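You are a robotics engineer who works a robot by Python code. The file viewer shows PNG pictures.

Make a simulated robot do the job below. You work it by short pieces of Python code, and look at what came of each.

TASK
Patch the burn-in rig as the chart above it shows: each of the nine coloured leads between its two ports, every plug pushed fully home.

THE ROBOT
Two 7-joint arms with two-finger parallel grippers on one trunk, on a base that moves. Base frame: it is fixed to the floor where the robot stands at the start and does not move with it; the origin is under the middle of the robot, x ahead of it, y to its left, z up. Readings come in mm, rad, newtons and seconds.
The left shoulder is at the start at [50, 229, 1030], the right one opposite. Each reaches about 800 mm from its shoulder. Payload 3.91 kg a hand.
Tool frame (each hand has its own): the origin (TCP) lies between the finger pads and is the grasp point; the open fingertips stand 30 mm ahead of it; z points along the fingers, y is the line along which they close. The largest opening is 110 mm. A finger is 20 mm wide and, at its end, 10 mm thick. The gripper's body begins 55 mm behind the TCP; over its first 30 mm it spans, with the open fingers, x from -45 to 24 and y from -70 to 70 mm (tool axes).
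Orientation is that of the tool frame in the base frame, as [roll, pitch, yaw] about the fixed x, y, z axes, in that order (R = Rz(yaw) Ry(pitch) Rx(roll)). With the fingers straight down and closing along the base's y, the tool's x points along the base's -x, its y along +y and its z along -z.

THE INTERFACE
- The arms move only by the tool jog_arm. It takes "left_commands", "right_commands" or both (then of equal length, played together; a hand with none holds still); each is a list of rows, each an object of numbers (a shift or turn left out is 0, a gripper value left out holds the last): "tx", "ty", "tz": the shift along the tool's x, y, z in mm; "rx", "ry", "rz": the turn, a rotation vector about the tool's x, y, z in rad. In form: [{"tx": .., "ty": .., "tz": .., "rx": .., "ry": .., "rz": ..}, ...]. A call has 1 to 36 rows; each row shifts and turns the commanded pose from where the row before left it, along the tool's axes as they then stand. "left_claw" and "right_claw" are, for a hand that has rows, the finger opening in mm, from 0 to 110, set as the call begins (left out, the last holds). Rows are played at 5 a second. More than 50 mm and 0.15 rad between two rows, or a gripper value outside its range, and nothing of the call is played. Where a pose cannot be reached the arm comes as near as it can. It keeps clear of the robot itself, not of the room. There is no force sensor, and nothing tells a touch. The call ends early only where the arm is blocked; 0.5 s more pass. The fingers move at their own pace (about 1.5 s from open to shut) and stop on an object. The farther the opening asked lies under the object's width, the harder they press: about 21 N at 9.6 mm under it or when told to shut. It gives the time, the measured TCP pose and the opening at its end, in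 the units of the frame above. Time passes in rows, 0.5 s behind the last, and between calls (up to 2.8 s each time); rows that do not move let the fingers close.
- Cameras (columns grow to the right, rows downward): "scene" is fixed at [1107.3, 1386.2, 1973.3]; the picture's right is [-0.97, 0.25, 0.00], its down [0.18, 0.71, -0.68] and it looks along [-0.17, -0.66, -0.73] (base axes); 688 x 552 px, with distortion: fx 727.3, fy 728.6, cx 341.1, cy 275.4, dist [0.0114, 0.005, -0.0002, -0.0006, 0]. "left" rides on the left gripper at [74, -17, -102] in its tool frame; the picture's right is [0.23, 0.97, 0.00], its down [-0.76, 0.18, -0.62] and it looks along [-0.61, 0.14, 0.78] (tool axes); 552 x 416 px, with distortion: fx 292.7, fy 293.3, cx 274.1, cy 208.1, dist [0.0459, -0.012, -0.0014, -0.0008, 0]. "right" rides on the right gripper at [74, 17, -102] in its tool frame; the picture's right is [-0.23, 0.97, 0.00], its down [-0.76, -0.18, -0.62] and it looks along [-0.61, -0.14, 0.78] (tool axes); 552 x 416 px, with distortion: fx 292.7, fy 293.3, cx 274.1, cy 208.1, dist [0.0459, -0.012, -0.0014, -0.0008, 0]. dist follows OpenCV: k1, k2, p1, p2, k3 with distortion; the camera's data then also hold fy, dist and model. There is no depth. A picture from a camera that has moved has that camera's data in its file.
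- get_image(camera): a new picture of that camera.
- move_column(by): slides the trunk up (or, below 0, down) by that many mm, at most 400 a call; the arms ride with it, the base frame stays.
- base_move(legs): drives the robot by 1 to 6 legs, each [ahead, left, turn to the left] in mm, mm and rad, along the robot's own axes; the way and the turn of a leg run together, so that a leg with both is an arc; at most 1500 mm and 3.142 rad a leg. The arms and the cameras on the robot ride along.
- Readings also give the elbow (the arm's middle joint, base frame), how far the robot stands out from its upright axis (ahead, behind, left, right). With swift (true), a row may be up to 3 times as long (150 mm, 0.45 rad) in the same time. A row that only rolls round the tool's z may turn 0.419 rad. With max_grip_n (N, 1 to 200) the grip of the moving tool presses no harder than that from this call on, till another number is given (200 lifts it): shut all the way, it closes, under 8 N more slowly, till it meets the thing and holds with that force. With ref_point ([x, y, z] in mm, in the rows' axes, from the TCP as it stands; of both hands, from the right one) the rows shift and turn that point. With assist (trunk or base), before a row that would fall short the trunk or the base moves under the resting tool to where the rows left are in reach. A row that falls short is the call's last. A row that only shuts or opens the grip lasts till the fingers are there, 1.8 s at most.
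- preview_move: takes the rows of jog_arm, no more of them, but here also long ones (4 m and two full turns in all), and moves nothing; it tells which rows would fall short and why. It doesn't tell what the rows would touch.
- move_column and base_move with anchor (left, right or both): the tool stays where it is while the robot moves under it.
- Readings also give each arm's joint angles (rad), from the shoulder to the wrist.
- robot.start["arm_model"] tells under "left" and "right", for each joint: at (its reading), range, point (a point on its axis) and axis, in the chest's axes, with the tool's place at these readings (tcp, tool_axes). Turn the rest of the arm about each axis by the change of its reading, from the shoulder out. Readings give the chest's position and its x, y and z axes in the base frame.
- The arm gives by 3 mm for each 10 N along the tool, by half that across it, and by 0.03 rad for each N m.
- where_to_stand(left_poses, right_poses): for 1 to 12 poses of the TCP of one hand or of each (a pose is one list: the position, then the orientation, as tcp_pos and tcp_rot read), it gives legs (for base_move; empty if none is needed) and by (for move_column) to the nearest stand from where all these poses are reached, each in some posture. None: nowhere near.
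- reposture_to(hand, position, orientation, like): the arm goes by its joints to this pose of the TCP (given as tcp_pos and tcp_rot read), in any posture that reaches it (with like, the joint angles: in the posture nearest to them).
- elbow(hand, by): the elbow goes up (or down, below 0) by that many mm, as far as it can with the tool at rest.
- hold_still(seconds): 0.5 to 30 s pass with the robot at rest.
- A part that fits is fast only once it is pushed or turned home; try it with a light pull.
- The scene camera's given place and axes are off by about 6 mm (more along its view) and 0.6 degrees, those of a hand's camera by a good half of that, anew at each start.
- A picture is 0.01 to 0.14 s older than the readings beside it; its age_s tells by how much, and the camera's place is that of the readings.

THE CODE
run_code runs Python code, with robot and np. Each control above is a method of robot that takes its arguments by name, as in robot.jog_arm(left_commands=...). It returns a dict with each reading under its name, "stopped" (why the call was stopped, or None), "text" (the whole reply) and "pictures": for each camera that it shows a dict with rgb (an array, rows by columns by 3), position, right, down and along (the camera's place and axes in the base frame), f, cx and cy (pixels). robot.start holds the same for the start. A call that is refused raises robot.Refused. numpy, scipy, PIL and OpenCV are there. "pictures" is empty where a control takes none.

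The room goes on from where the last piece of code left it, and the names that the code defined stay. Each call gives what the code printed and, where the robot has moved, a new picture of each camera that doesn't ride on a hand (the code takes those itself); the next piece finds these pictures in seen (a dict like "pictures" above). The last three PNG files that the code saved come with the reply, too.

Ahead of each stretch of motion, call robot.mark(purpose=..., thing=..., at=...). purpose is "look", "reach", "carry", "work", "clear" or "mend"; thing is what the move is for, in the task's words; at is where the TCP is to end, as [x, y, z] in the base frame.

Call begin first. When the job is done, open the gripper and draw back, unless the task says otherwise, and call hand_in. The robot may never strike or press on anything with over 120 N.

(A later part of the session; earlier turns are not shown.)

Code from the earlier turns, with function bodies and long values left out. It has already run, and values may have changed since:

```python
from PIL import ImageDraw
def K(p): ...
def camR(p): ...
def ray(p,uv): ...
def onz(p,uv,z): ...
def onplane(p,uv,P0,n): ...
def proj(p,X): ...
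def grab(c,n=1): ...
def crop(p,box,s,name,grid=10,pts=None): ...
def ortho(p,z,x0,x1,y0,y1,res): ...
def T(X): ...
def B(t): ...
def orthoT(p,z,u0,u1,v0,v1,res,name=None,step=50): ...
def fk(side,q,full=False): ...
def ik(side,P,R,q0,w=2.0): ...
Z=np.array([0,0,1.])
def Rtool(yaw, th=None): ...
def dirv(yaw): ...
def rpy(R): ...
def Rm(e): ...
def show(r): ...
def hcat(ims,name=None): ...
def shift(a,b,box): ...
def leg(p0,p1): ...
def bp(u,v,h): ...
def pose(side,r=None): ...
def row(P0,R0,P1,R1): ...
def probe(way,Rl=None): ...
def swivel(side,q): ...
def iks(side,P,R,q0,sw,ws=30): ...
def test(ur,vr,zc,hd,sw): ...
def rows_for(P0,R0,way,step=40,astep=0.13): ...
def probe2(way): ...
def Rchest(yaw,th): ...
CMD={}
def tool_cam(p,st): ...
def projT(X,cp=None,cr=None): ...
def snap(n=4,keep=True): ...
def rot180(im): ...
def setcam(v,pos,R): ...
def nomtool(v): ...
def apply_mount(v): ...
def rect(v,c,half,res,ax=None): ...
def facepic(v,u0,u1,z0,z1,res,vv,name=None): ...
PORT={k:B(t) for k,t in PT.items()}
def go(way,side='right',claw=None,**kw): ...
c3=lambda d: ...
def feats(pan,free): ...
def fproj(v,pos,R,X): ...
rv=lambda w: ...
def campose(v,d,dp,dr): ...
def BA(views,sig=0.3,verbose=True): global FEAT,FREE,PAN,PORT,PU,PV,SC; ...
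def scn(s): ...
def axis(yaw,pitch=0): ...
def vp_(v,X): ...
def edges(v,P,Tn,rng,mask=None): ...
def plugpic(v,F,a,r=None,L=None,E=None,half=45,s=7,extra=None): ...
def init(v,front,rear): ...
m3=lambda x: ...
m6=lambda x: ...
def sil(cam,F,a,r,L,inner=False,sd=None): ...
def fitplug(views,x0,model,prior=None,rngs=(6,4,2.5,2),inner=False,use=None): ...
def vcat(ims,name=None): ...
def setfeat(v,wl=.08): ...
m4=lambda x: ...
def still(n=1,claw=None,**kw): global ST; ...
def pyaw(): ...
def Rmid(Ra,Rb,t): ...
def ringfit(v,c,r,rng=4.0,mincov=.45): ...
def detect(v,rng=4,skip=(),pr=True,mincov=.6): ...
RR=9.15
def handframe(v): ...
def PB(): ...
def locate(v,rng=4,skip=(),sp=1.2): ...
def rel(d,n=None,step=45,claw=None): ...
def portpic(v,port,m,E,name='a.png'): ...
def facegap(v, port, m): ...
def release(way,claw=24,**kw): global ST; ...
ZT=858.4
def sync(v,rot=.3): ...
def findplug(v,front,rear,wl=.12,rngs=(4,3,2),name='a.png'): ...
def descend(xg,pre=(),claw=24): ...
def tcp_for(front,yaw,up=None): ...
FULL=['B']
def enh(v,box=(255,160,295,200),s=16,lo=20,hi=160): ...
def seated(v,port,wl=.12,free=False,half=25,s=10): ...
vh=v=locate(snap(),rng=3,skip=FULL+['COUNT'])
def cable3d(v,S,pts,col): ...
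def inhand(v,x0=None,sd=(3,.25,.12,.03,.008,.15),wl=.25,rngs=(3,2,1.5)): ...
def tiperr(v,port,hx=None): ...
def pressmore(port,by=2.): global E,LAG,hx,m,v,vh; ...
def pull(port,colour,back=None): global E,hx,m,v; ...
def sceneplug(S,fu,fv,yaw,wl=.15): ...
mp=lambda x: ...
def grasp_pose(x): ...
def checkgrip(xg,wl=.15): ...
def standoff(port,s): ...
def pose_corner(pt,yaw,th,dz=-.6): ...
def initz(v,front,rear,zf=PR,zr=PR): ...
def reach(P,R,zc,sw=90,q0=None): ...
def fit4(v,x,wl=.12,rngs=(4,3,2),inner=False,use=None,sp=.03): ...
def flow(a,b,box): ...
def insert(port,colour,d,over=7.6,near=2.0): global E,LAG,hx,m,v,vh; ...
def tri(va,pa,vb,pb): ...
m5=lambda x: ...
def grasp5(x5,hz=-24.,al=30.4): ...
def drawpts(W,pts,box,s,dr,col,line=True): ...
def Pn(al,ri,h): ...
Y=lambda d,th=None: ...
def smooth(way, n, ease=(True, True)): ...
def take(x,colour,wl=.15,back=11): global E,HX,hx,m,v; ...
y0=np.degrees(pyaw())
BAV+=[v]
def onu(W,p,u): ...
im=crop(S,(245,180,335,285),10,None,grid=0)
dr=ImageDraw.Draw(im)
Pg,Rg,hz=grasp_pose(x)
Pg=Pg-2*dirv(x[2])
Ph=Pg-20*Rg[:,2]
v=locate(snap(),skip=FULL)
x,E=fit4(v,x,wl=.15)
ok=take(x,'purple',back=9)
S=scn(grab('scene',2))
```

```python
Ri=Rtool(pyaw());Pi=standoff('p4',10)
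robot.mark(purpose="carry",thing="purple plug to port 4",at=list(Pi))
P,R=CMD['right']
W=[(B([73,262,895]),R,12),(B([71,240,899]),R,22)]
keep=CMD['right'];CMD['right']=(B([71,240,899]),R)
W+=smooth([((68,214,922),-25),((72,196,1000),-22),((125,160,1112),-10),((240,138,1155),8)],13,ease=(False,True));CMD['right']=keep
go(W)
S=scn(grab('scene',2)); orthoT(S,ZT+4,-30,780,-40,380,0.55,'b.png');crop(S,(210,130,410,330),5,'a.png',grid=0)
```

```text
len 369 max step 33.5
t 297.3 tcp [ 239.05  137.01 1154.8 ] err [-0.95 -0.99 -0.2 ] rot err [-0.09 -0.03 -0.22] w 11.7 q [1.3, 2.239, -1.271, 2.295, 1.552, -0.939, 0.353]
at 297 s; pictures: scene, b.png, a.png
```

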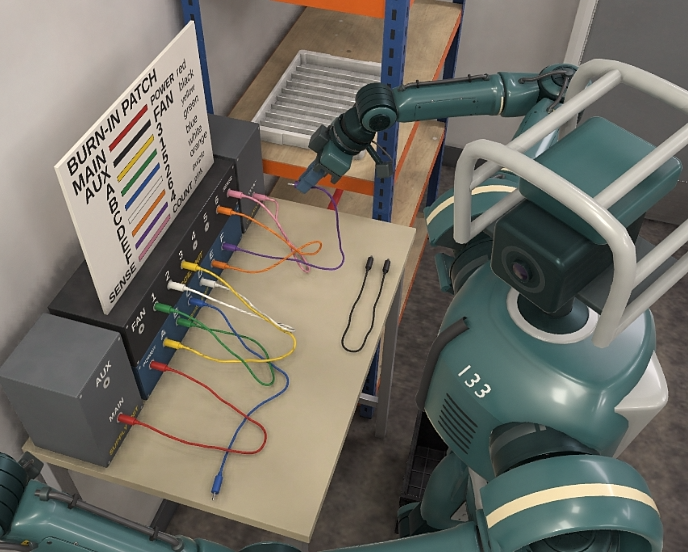

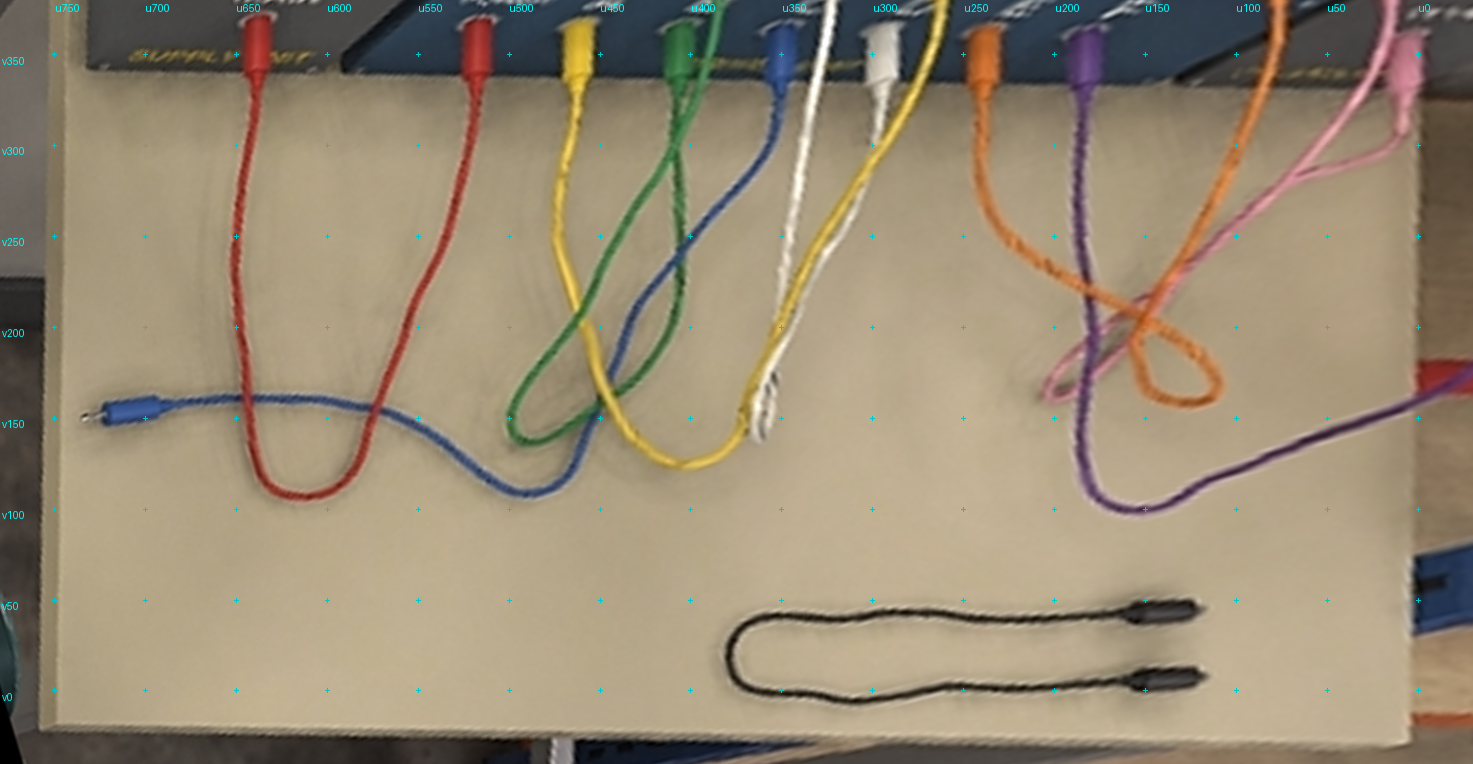

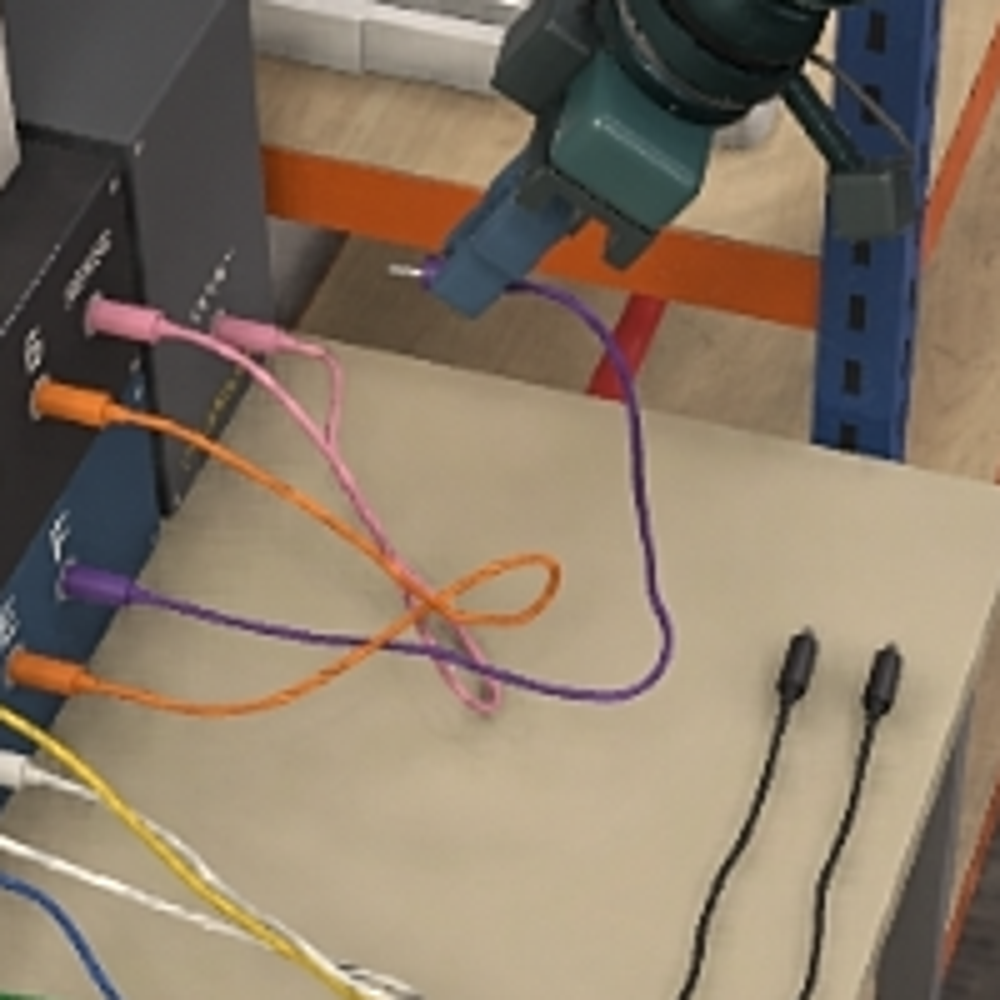

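```python
go(smooth([((318,168,1128),14),((341,225,1066),4),(tuple(T(Pi-24*PV+2*Z)),y0)],9)+[(Pi,Ri,12)])
v=locate(snap(),rng=5,skip=FULL+['p4']);d,hx,E,m=tiperr(v,'p4');portpic(v,'p4',m,E)
o=ringfit(v,PORT['p4'],RR,2.5,.2);print(None if o is None else (o[0]-vp_(v,PORT['p4'])[0],o[1:]))
S=scn(grab('scene',2)); orthoT(S,ZT+4,-30,780,-40,380,0.55,'b.png')
```

```text
len 214 max step 35.7
t 300.7 tcp [ 339.99  282.3  1043.3 ] err [-0.66 -0.04 -0.85] rot err [-0.06 -0.04 -0.06] w 11.7 q [1.124, 1.511, -1.333, 1.99, 0.934, -1.021, 1.038]
marks ['p5', 'coilTR', 'drvTR', 'drvBR', 'cntBL'] rms 1.07 d [ 0.99  0.97 -0.3 ] [-0.06 -0.15 -0.39]
in hand [ 31.19  -0.32 -25.15] [ 0.27 -0.  ] 0.27 0.12 | tip-port [ 0.04 -8.52 -1.29] axis deg [-0.57  0.54]
(array([0.06, 0.26]), (np.float64(9.139569689328122), np.float64(0.3333333333333333)))
at 301 s; pictures: scene, a.png, b.png
```

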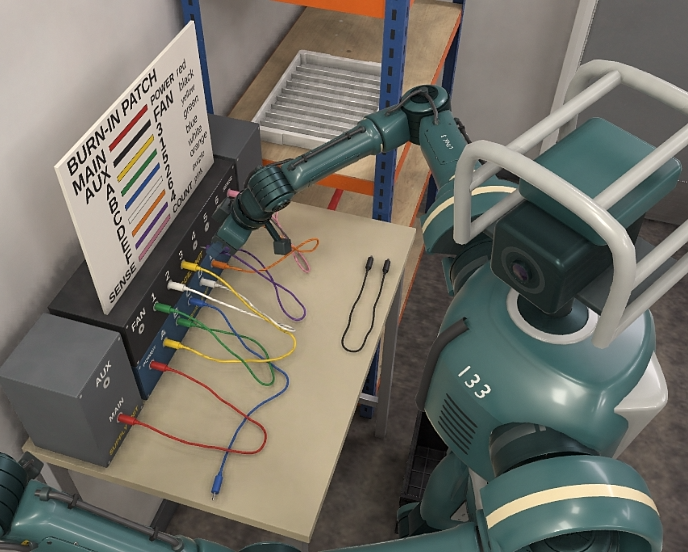

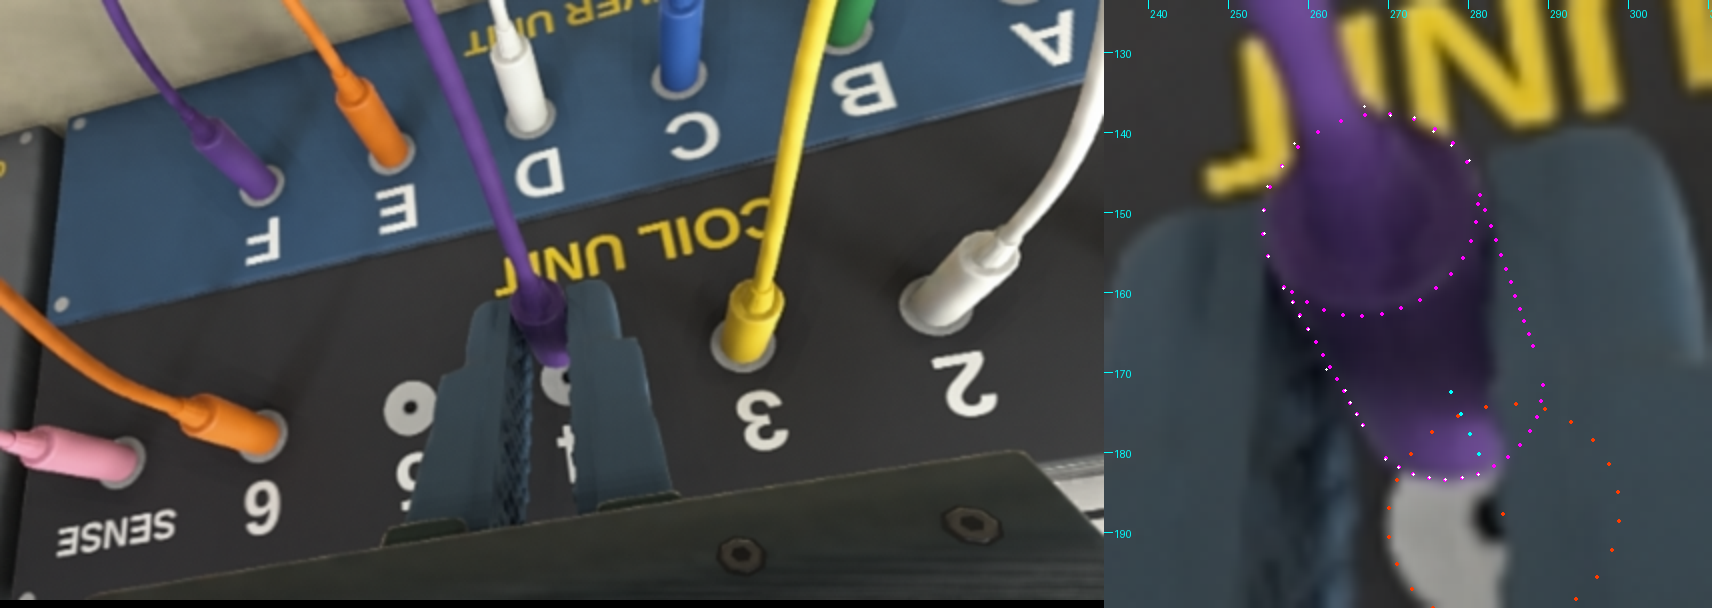

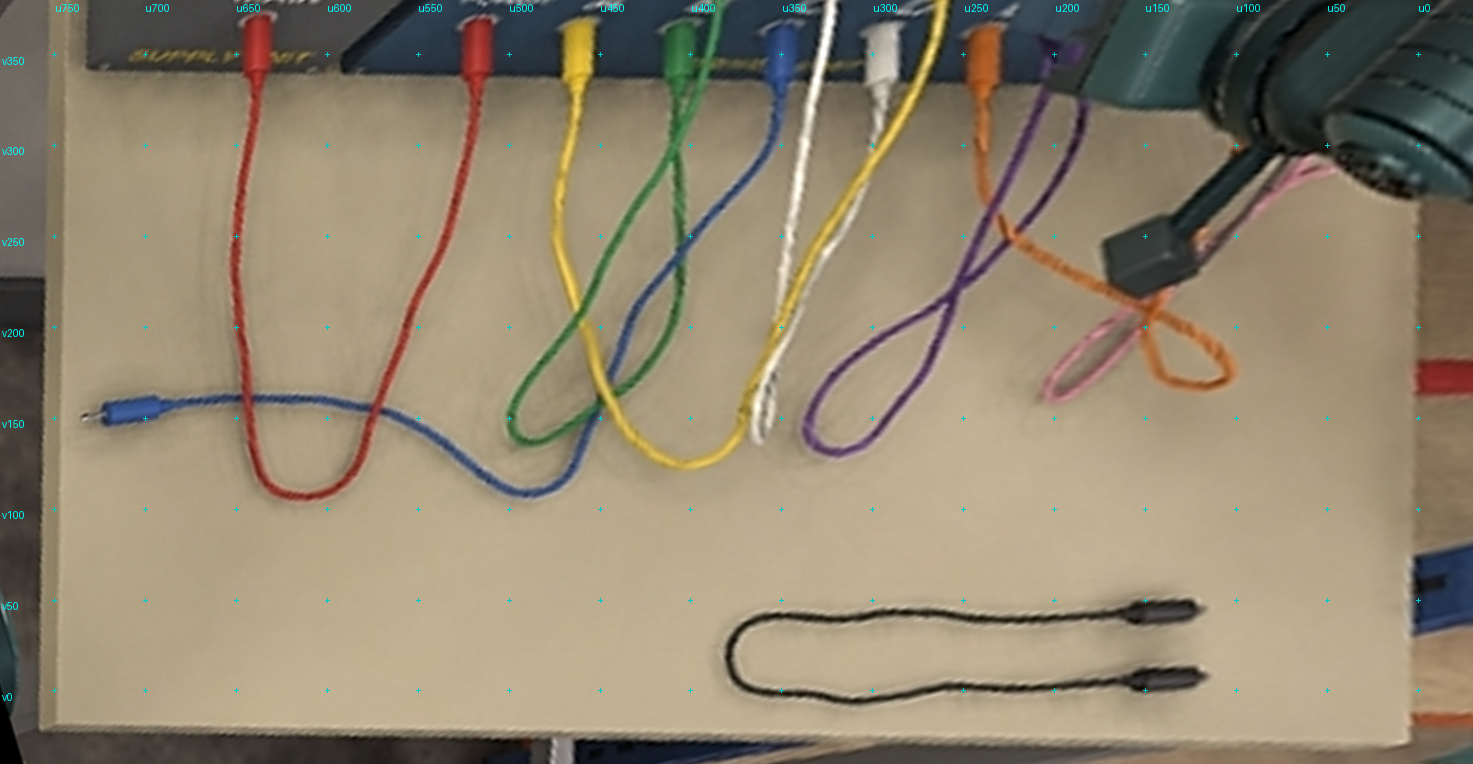

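```python
v['obs']['p4']=o[0]
BAV+=[v];BA(BAV,sig=.15,verbose=False)
ims=[seated(v,k,wl=(1. if k in ('p2','D') else .12),half=22,s=8) for k in ('p6','SENSE','F','E','p3','p2')]
vcat([hcat(ims[:3]),hcat(ims[3:])],'c.png')
d,hx,E,m=tiperr(v,'p4')
ok=insert('p4','purple',d);print(ok)
if ok: print(pull('p4','purple'),FULL)
S=scn(grab('scene',4)); orthoT(S,ZT+4,-30,780,-40,380,0.55,'b.png')
```

```text
mount [-0.62  0.41  1.32] +- [0.34 0.33 0.52] [-0.27 -0.1   0.06] scene [1.14 2.23 2.65] [ 0.07  0.82 -0.52]
panel [551.57 338.06 919.01   0.85  52.95  99.98] +- [0.38 0.49 0.42 0.38 0.06 0.13]
rms [0.29, 1.38, 0.09, 0.07, 0.09, 0.04, 0.05, 0.03, 0.02, 0.04, 0.05, 0.02, 0.05, 0.03, 0.05, 0.05]
p6 gap [0.36 0.01 0.04] 0.27
SENSE gap [0.07 0.02 0.01] 0.45
F gap [ 0.48  0.01 -0.01] 0.08
E gap [0.31 0.03 0.01] 0.26
p3 gap [ 4.34 -0.71  1.55] 0.08
p2 gap [ 0.82 -0.02  0.62] 0.51
in hand [ 31.15  -0.32 -25.15] [0.31 0.  ] 0.27 0.12 | tip-port [ 0.09 -9.23 -1.15] axis deg [-0.22  0.37]
t 301.4 tcp [ 340.38  289.09 1044.  ] err [ 0.03 -0.48 -0.99] rot err [ 0.03 -0.09  0.01] w 11.7 q [1.127, 1.496, -1.328, 1.962, 0.946, -1.021, 1.019]
marks ['p5', 'drvTR', 'drvBR', 'cntBL'] rms 0.02 d [-0.16 -0.39 -0.01] [ 0.05  0.03 -0.02]
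in hand [ 31.01  -0.21 -25.15] [0.51 0.01] 0.31 0.1 | tip-port [-0.03 -2.53 -0.04] axis deg [-0.12  0.61]
t 302.2 tcp [ 338.66  297.05 1045.5 ] err [-1.49 -1.06  0.76] rot err [0.32 0.19 0.25] w 11.7 q [1.133, 1.48, -1.323, 1.929, 0.965, -1.021, 0.99]
marks ['p5', 'drvTR', 'drvBR'] rms 0.02 d [-0.36 -0.47 -0.06] [ 0.11 -0.   -0.03]
in hand [ 31.03  -0.23 -25.15] [0.3  0.04] 0.32 0.1 | tip-port [-0.01  4.6  -0.53] axis deg [0.02 0.04]
t 303.3 tcp [ 339.77  305.39 1044.3 ] err [-0.16 -7.81 -0.44] rot err [0.56 0.66 0.1 ] w 11.7 q [1.138, 1.445, -1.314, 1.876, 0.986, -1.03, 0.956]
marks ['p5', 'drvBR'] rms 0.0 d [0.67 0.05 0.08] [ 0.    0.02 -0.01]
in hand [ 30.9   -0.22 -25.15] [0.58 0.12] 0.33 0.15 | tip-port [-0.08 14.63 -0.62] axis deg [ 0.03 -0.13]
gap 0.16 side 0.07 range bias -1.42
lag 6.5
True
in hand [ 30.9   -0.22 -25.15] [0.6  0.13] 0.33 0.15 | tip-port [-0.08 14.63 -0.61] axis deg [ 0.03 -0.11]
t 303.8 tcp [ 339.78  305.03 1043.8 ] err [-0.27  0.1  -0.94] rot err [ 0.1  -0.07  0.1 ] w 11.7 q [1.131, 1.459, -1.314, 1.897, 0.963, -1.019, 0.979]
marks ['p5', 'drvBR'] rms 0.01 d [-0.13  0.13  0.44] [ 0.04 -0.04  0.  ]
in hand [ 30.95  -0.23 -25.15] [0.53 0.15] 0.34 0.13 | tip-port [ 0.17 14.06 -0.32] axis deg [0.13 0.66]
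plug moved -0.57 cmd-actual [-0.42 -1.79  1.3 ]
True ['B', 'COUNT', 'F', 'SENSE', 'D', 'A', 'C', 'p3', 'p2', 'MAIN', 'POWER', 'p1', 'E', 'p6', 'p4']
at 304 s; pictures: scene, c.png, a.png, b.png
```

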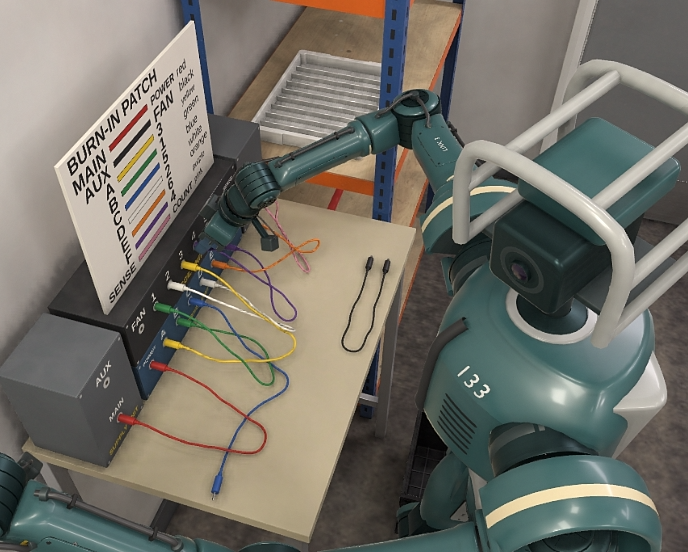

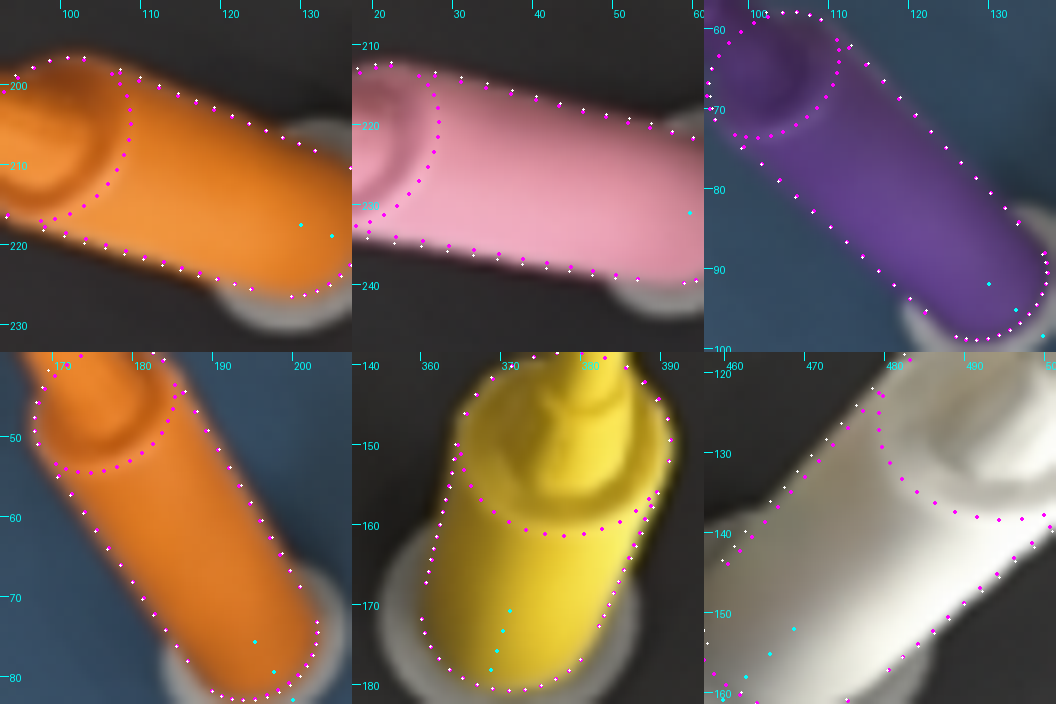

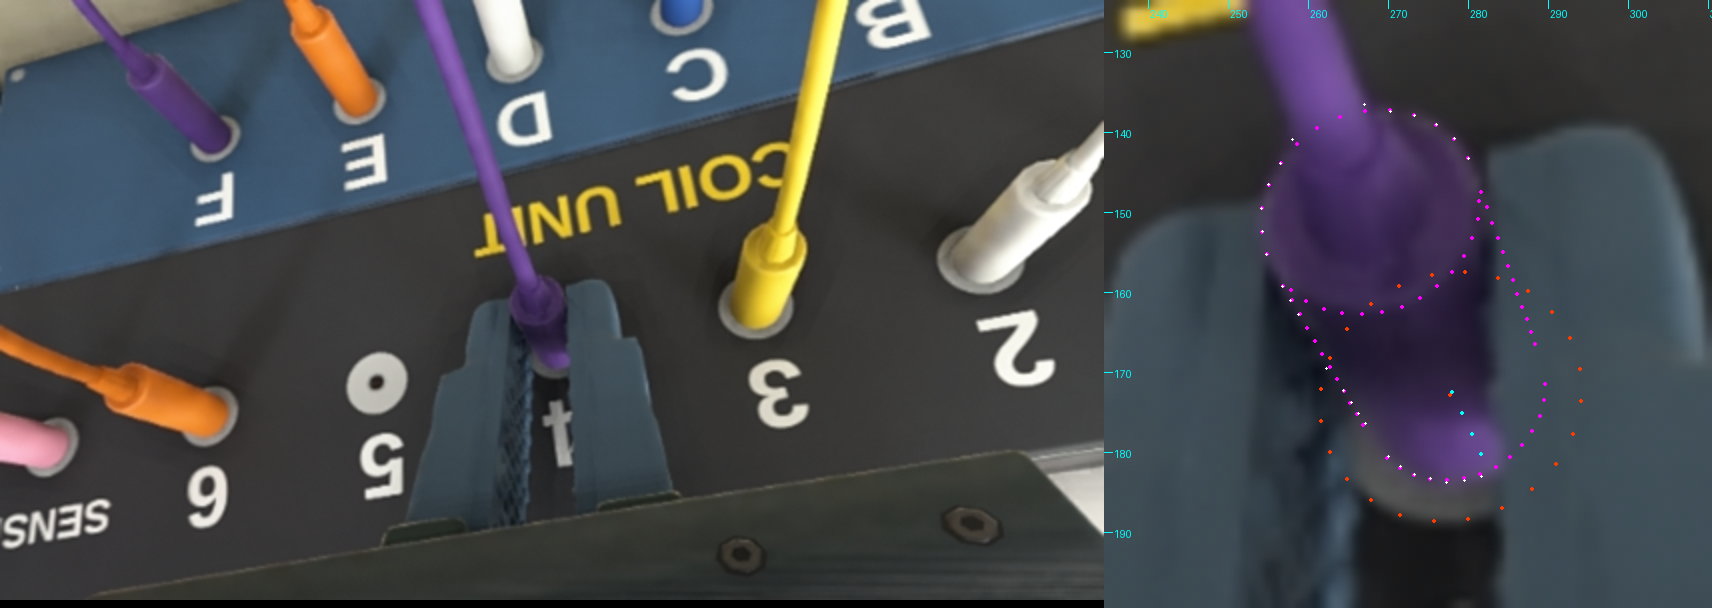

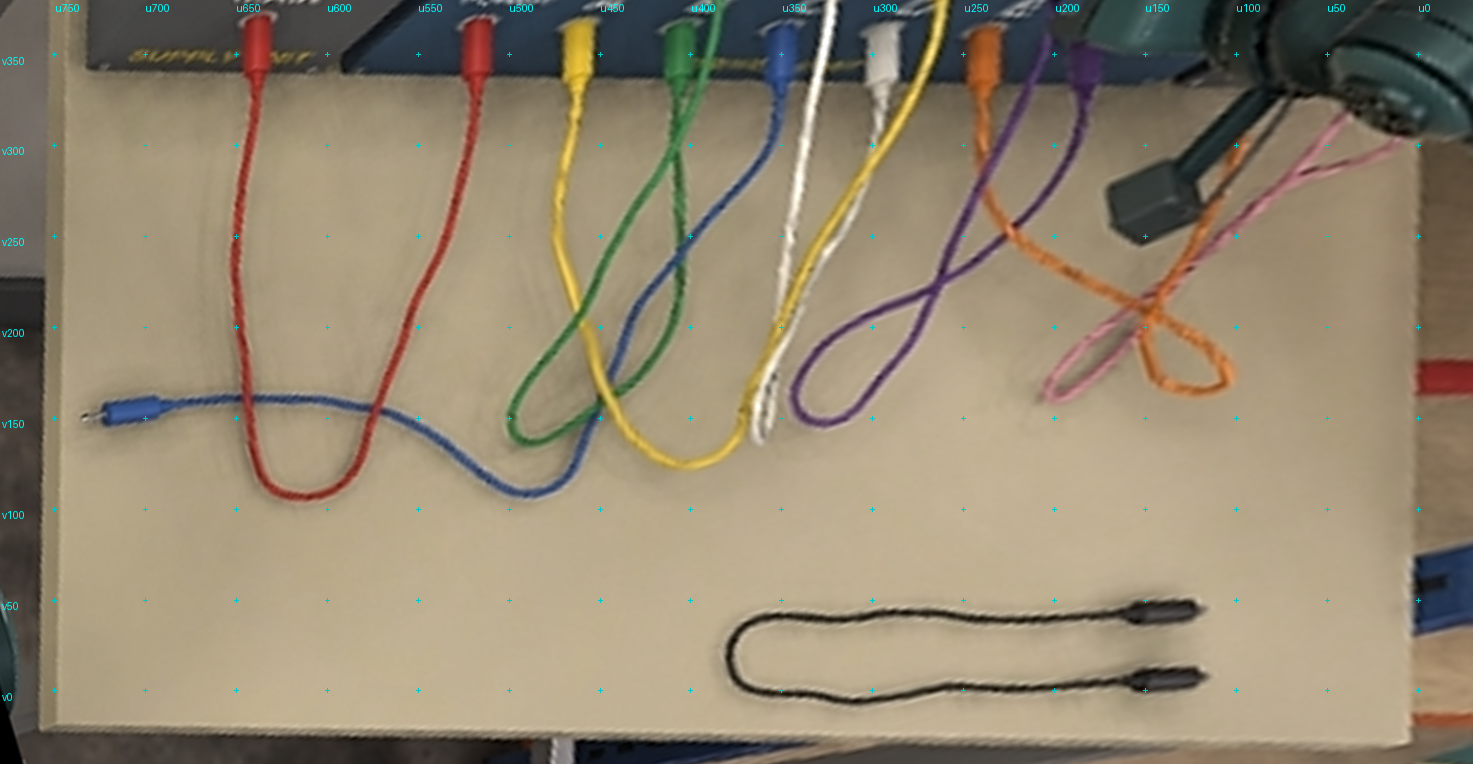

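```python
print('p5 px before/after pull',vh['obs']['p5'],v['obs']['p5'])
xs,im=sceneplug(S,724,152,98);x=np.r_[xs,0.]
Pg,Rg,hz=grasp_pose(x);P,R=CMD['right'];Ph=Pg-34*Rg[:,2]
robot.mark(purpose="reach",thing="blue plug",at=list(Pg))
release([(P-36*R[:,2]+2*PV,R,18),(B([420,240,1085]),Y(25)),(B([560,185,1050]),Y(70)),(B([660,162,965]),Rg),(Ph,Rg,25)],step=48)
v=locate(snap(),skip=FULL);sync(v)
x,E=fit4(v,x,wl=.15)
hcat([crop(v,(0,0,552,416),2,None,grid=0),plugpic(v,*mp(x),E=E[0],half=43,s=7)],'a.png')
```

```text
p5 px before/after pull [187.85 190.69] [187.93 190.96]
scene plug [721.32 151.8 ] 98.4 0.28
t 309.2 tcp [671.7  160.41 915.8 ] err [-0.05  1.31 -0.91] w 23.8 q [1.016, 0.792, -1.459, 1.714, 1.47, -0.806, -0.585]
no marks
sync [-0.9   2.02 -2.21] [-0.06  0.1  -0.44]
plug [723.81 151.68] [97.97 -1.1 ] 0.21
at 309 s; pictures: scene, a.png
```

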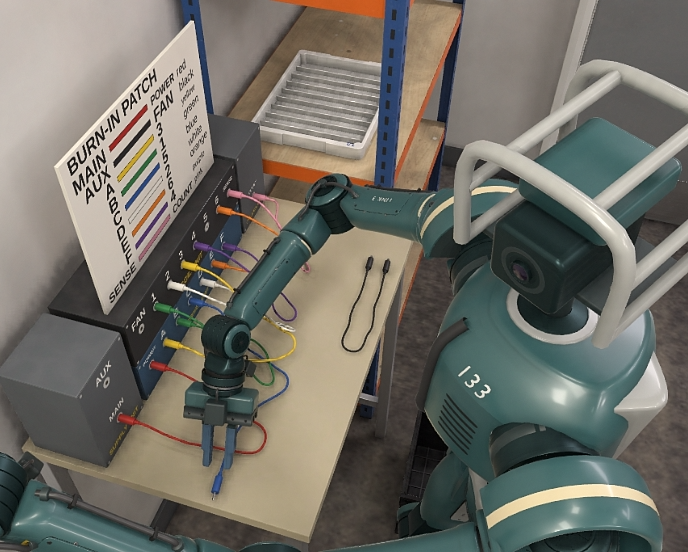

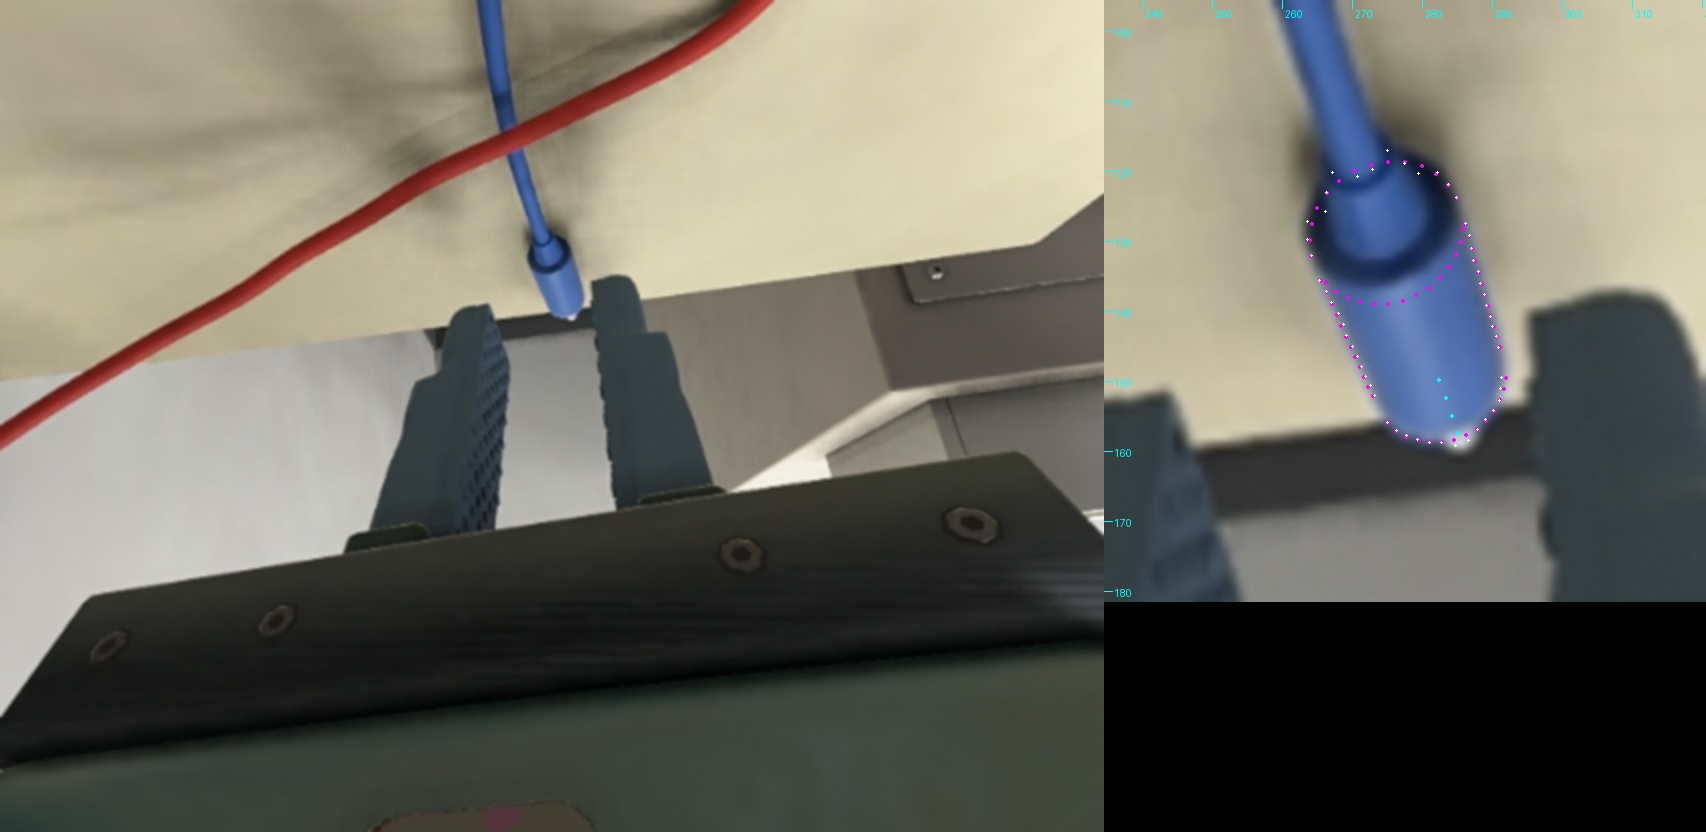

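```python
x[3]=0.
if take(x,'blue'):
    Ri=Rtool(pyaw());Pi=standoff('p5',10)
    robot.mark(purpose="carry",thing="blue plug to port 5",at=list(Pi))
    go(smooth([((697,135,903),100),((680,55,908),104),((560,22,935),104),((420,35,990),88),((305,65,1015),55)],17))
    S=scn(grab('scene',2)); orthoT(S,ZT+4,-30,780,-40,380,0.55,'b.png');crop(S,(170,220,400,450),4,'a.png',grid=0)
```

```text
t 310.2 tcp [692.54 156.37 890.4 ] err [-0.96  0.45  1.54] rot err [-0.13 -0.03  0.06] w 24.1 q [1.005, 0.709, -1.503, 1.639, 1.436, -0.759, -0.565]
no marks
plug [725.08 150.25] [98.9   1.54] 0.05
in hand [ 32.16   0.94 -25.16] yaw,pitch [0.8  1.52] tcp z 890.4 cmd 888.9
before closing [ 31.64   0.88 -25.16] [0.3  0.95] 0.06
t 310.9 w 11.7 None
no marks
held [ 30.64  -0.22 -25.16] [0.83 1.11] 0.14
len 507 max step 39.0
t 315.2 tcp [ 304.27   62.25 1016.7 ] err [-0.73 -2.75  1.7 ] rot err [ 0.07 -0.23  0.03] w 11.7 q [1.025, 2.196, -1.676, 2.302, 2.061, -0.473, -0.981]
at 315 s; pictures: scene, c.png, b.png, a.png
```

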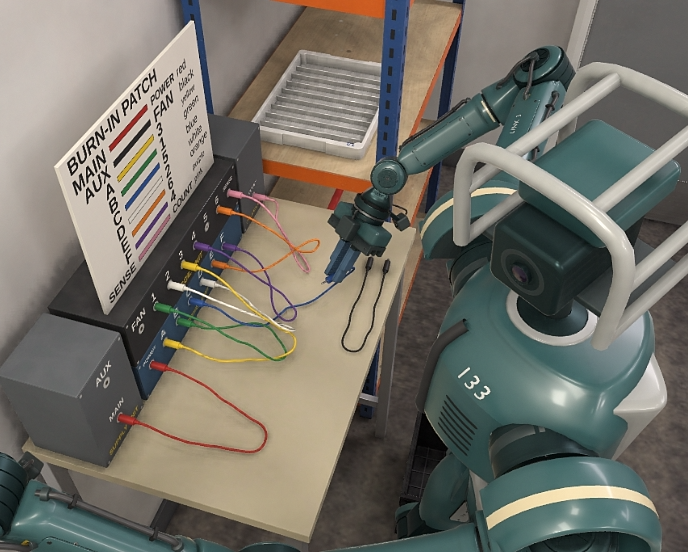

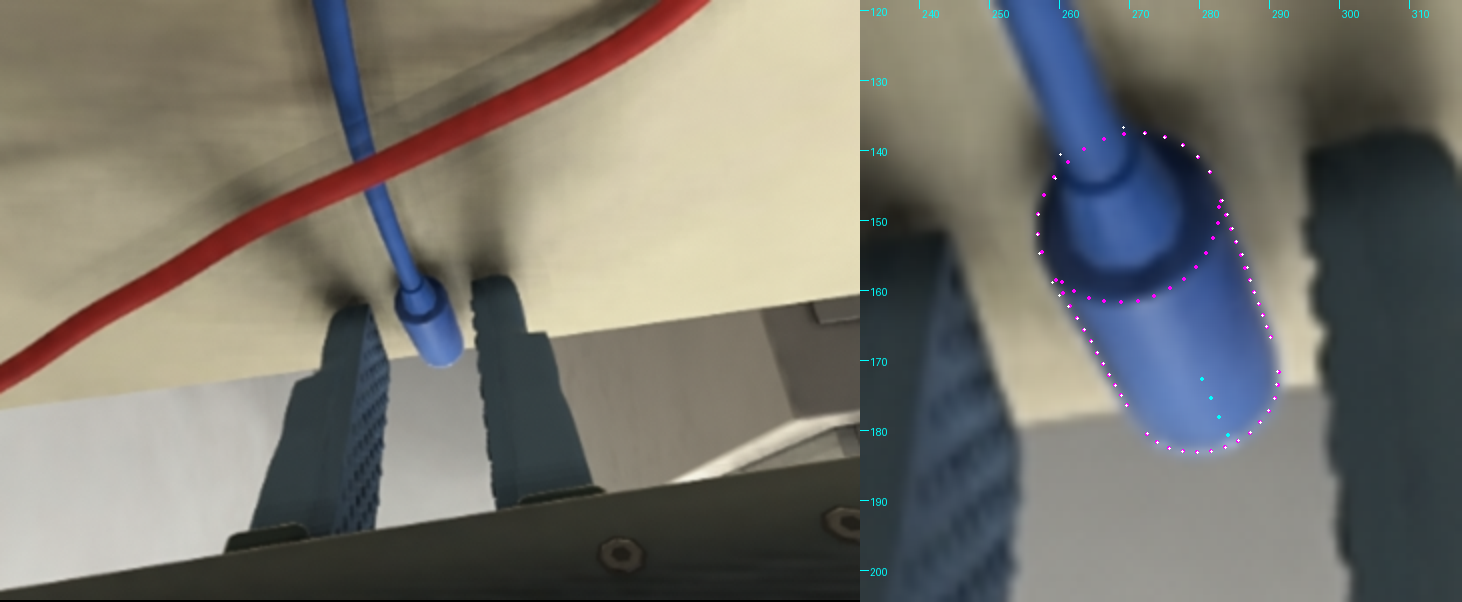

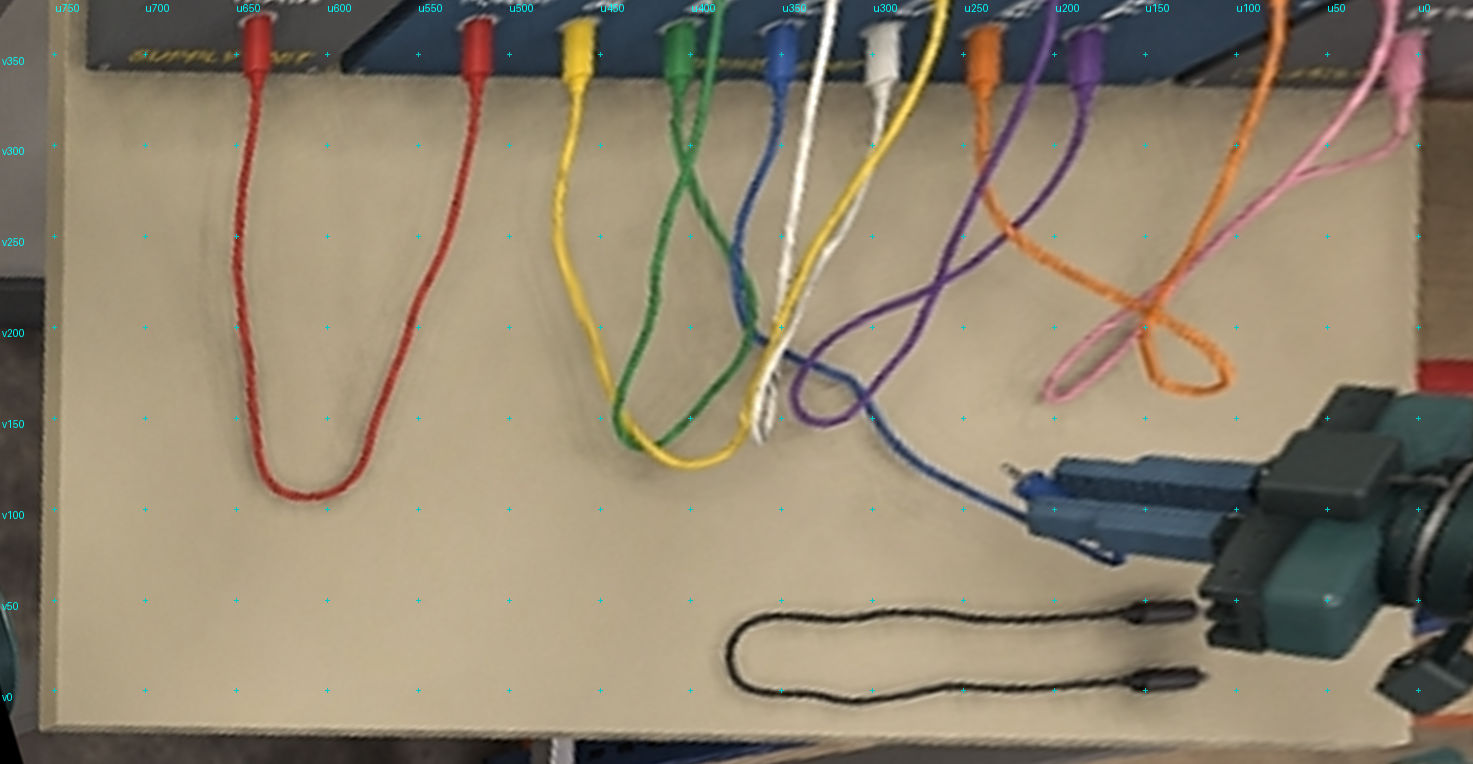

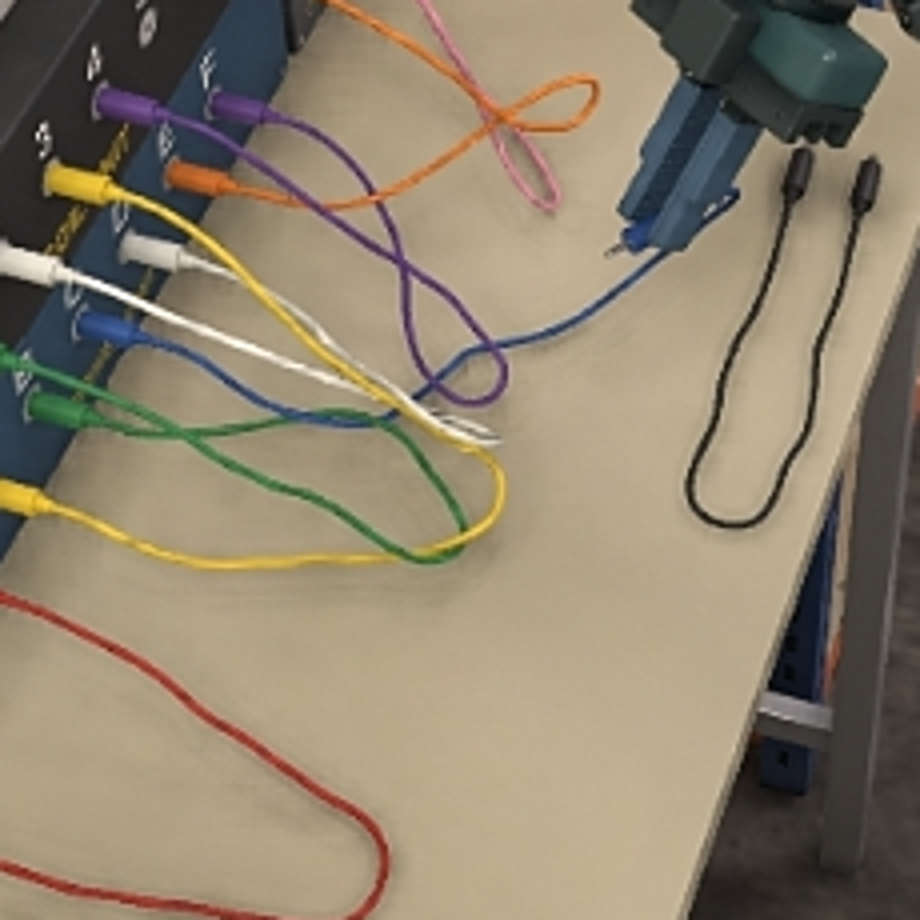

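```python
WL=.25
go(smooth([((288,130,1042),30),((285,205,1053),9),(tuple(T(Pi-24*PV+2*Z)),y0)],10)+[(Pi,Ri,12)])
v=locate(snap(),rng=5,skip=FULL+['p5']);d,hx,E,m=tiperr(v,'p5');portpic(v,'p5',m,E)
o=ringfit(v,PORT['p5'],RR,2.5,.2);print(None if o is None else (o[0]-vp_(v,PORT['p5'])[0],o[1:]))
S=scn(grab('scene',2)); orthoT(S,ZT+4,-30,780,-40,380,0.55,'b.png')
```

```text
len 217 max step 31.0
t 318.9 tcp [ 289.07  280.42 1045.  ] err [ 1.46 -1.82  0.85] rot err [-0.16 -0.11  0.03] w 11.7 q [0.714, 1.644, -0.967, 1.944, 1.035, -0.878, 0.916]
marks ['coilTR', 'coilBR', 'drvTR', 'drvBR', 'cntTL'] rms 0.06 d [ 0.52 -0.2  -0.84] [ 0.05  0.03 -0.02]
in hand [ 30.17  -0.21 -25.16] [0.1  0.15] 0.25 0.14 | tip-port [  1.13 -11.65   1.95] axis deg [0.   0.34]
(array([-0.17, -0.15]), (np.float64(9.15307780619674), np.float64(0.3125)))
at 319 s; pictures: scene, a.png, b.png
```

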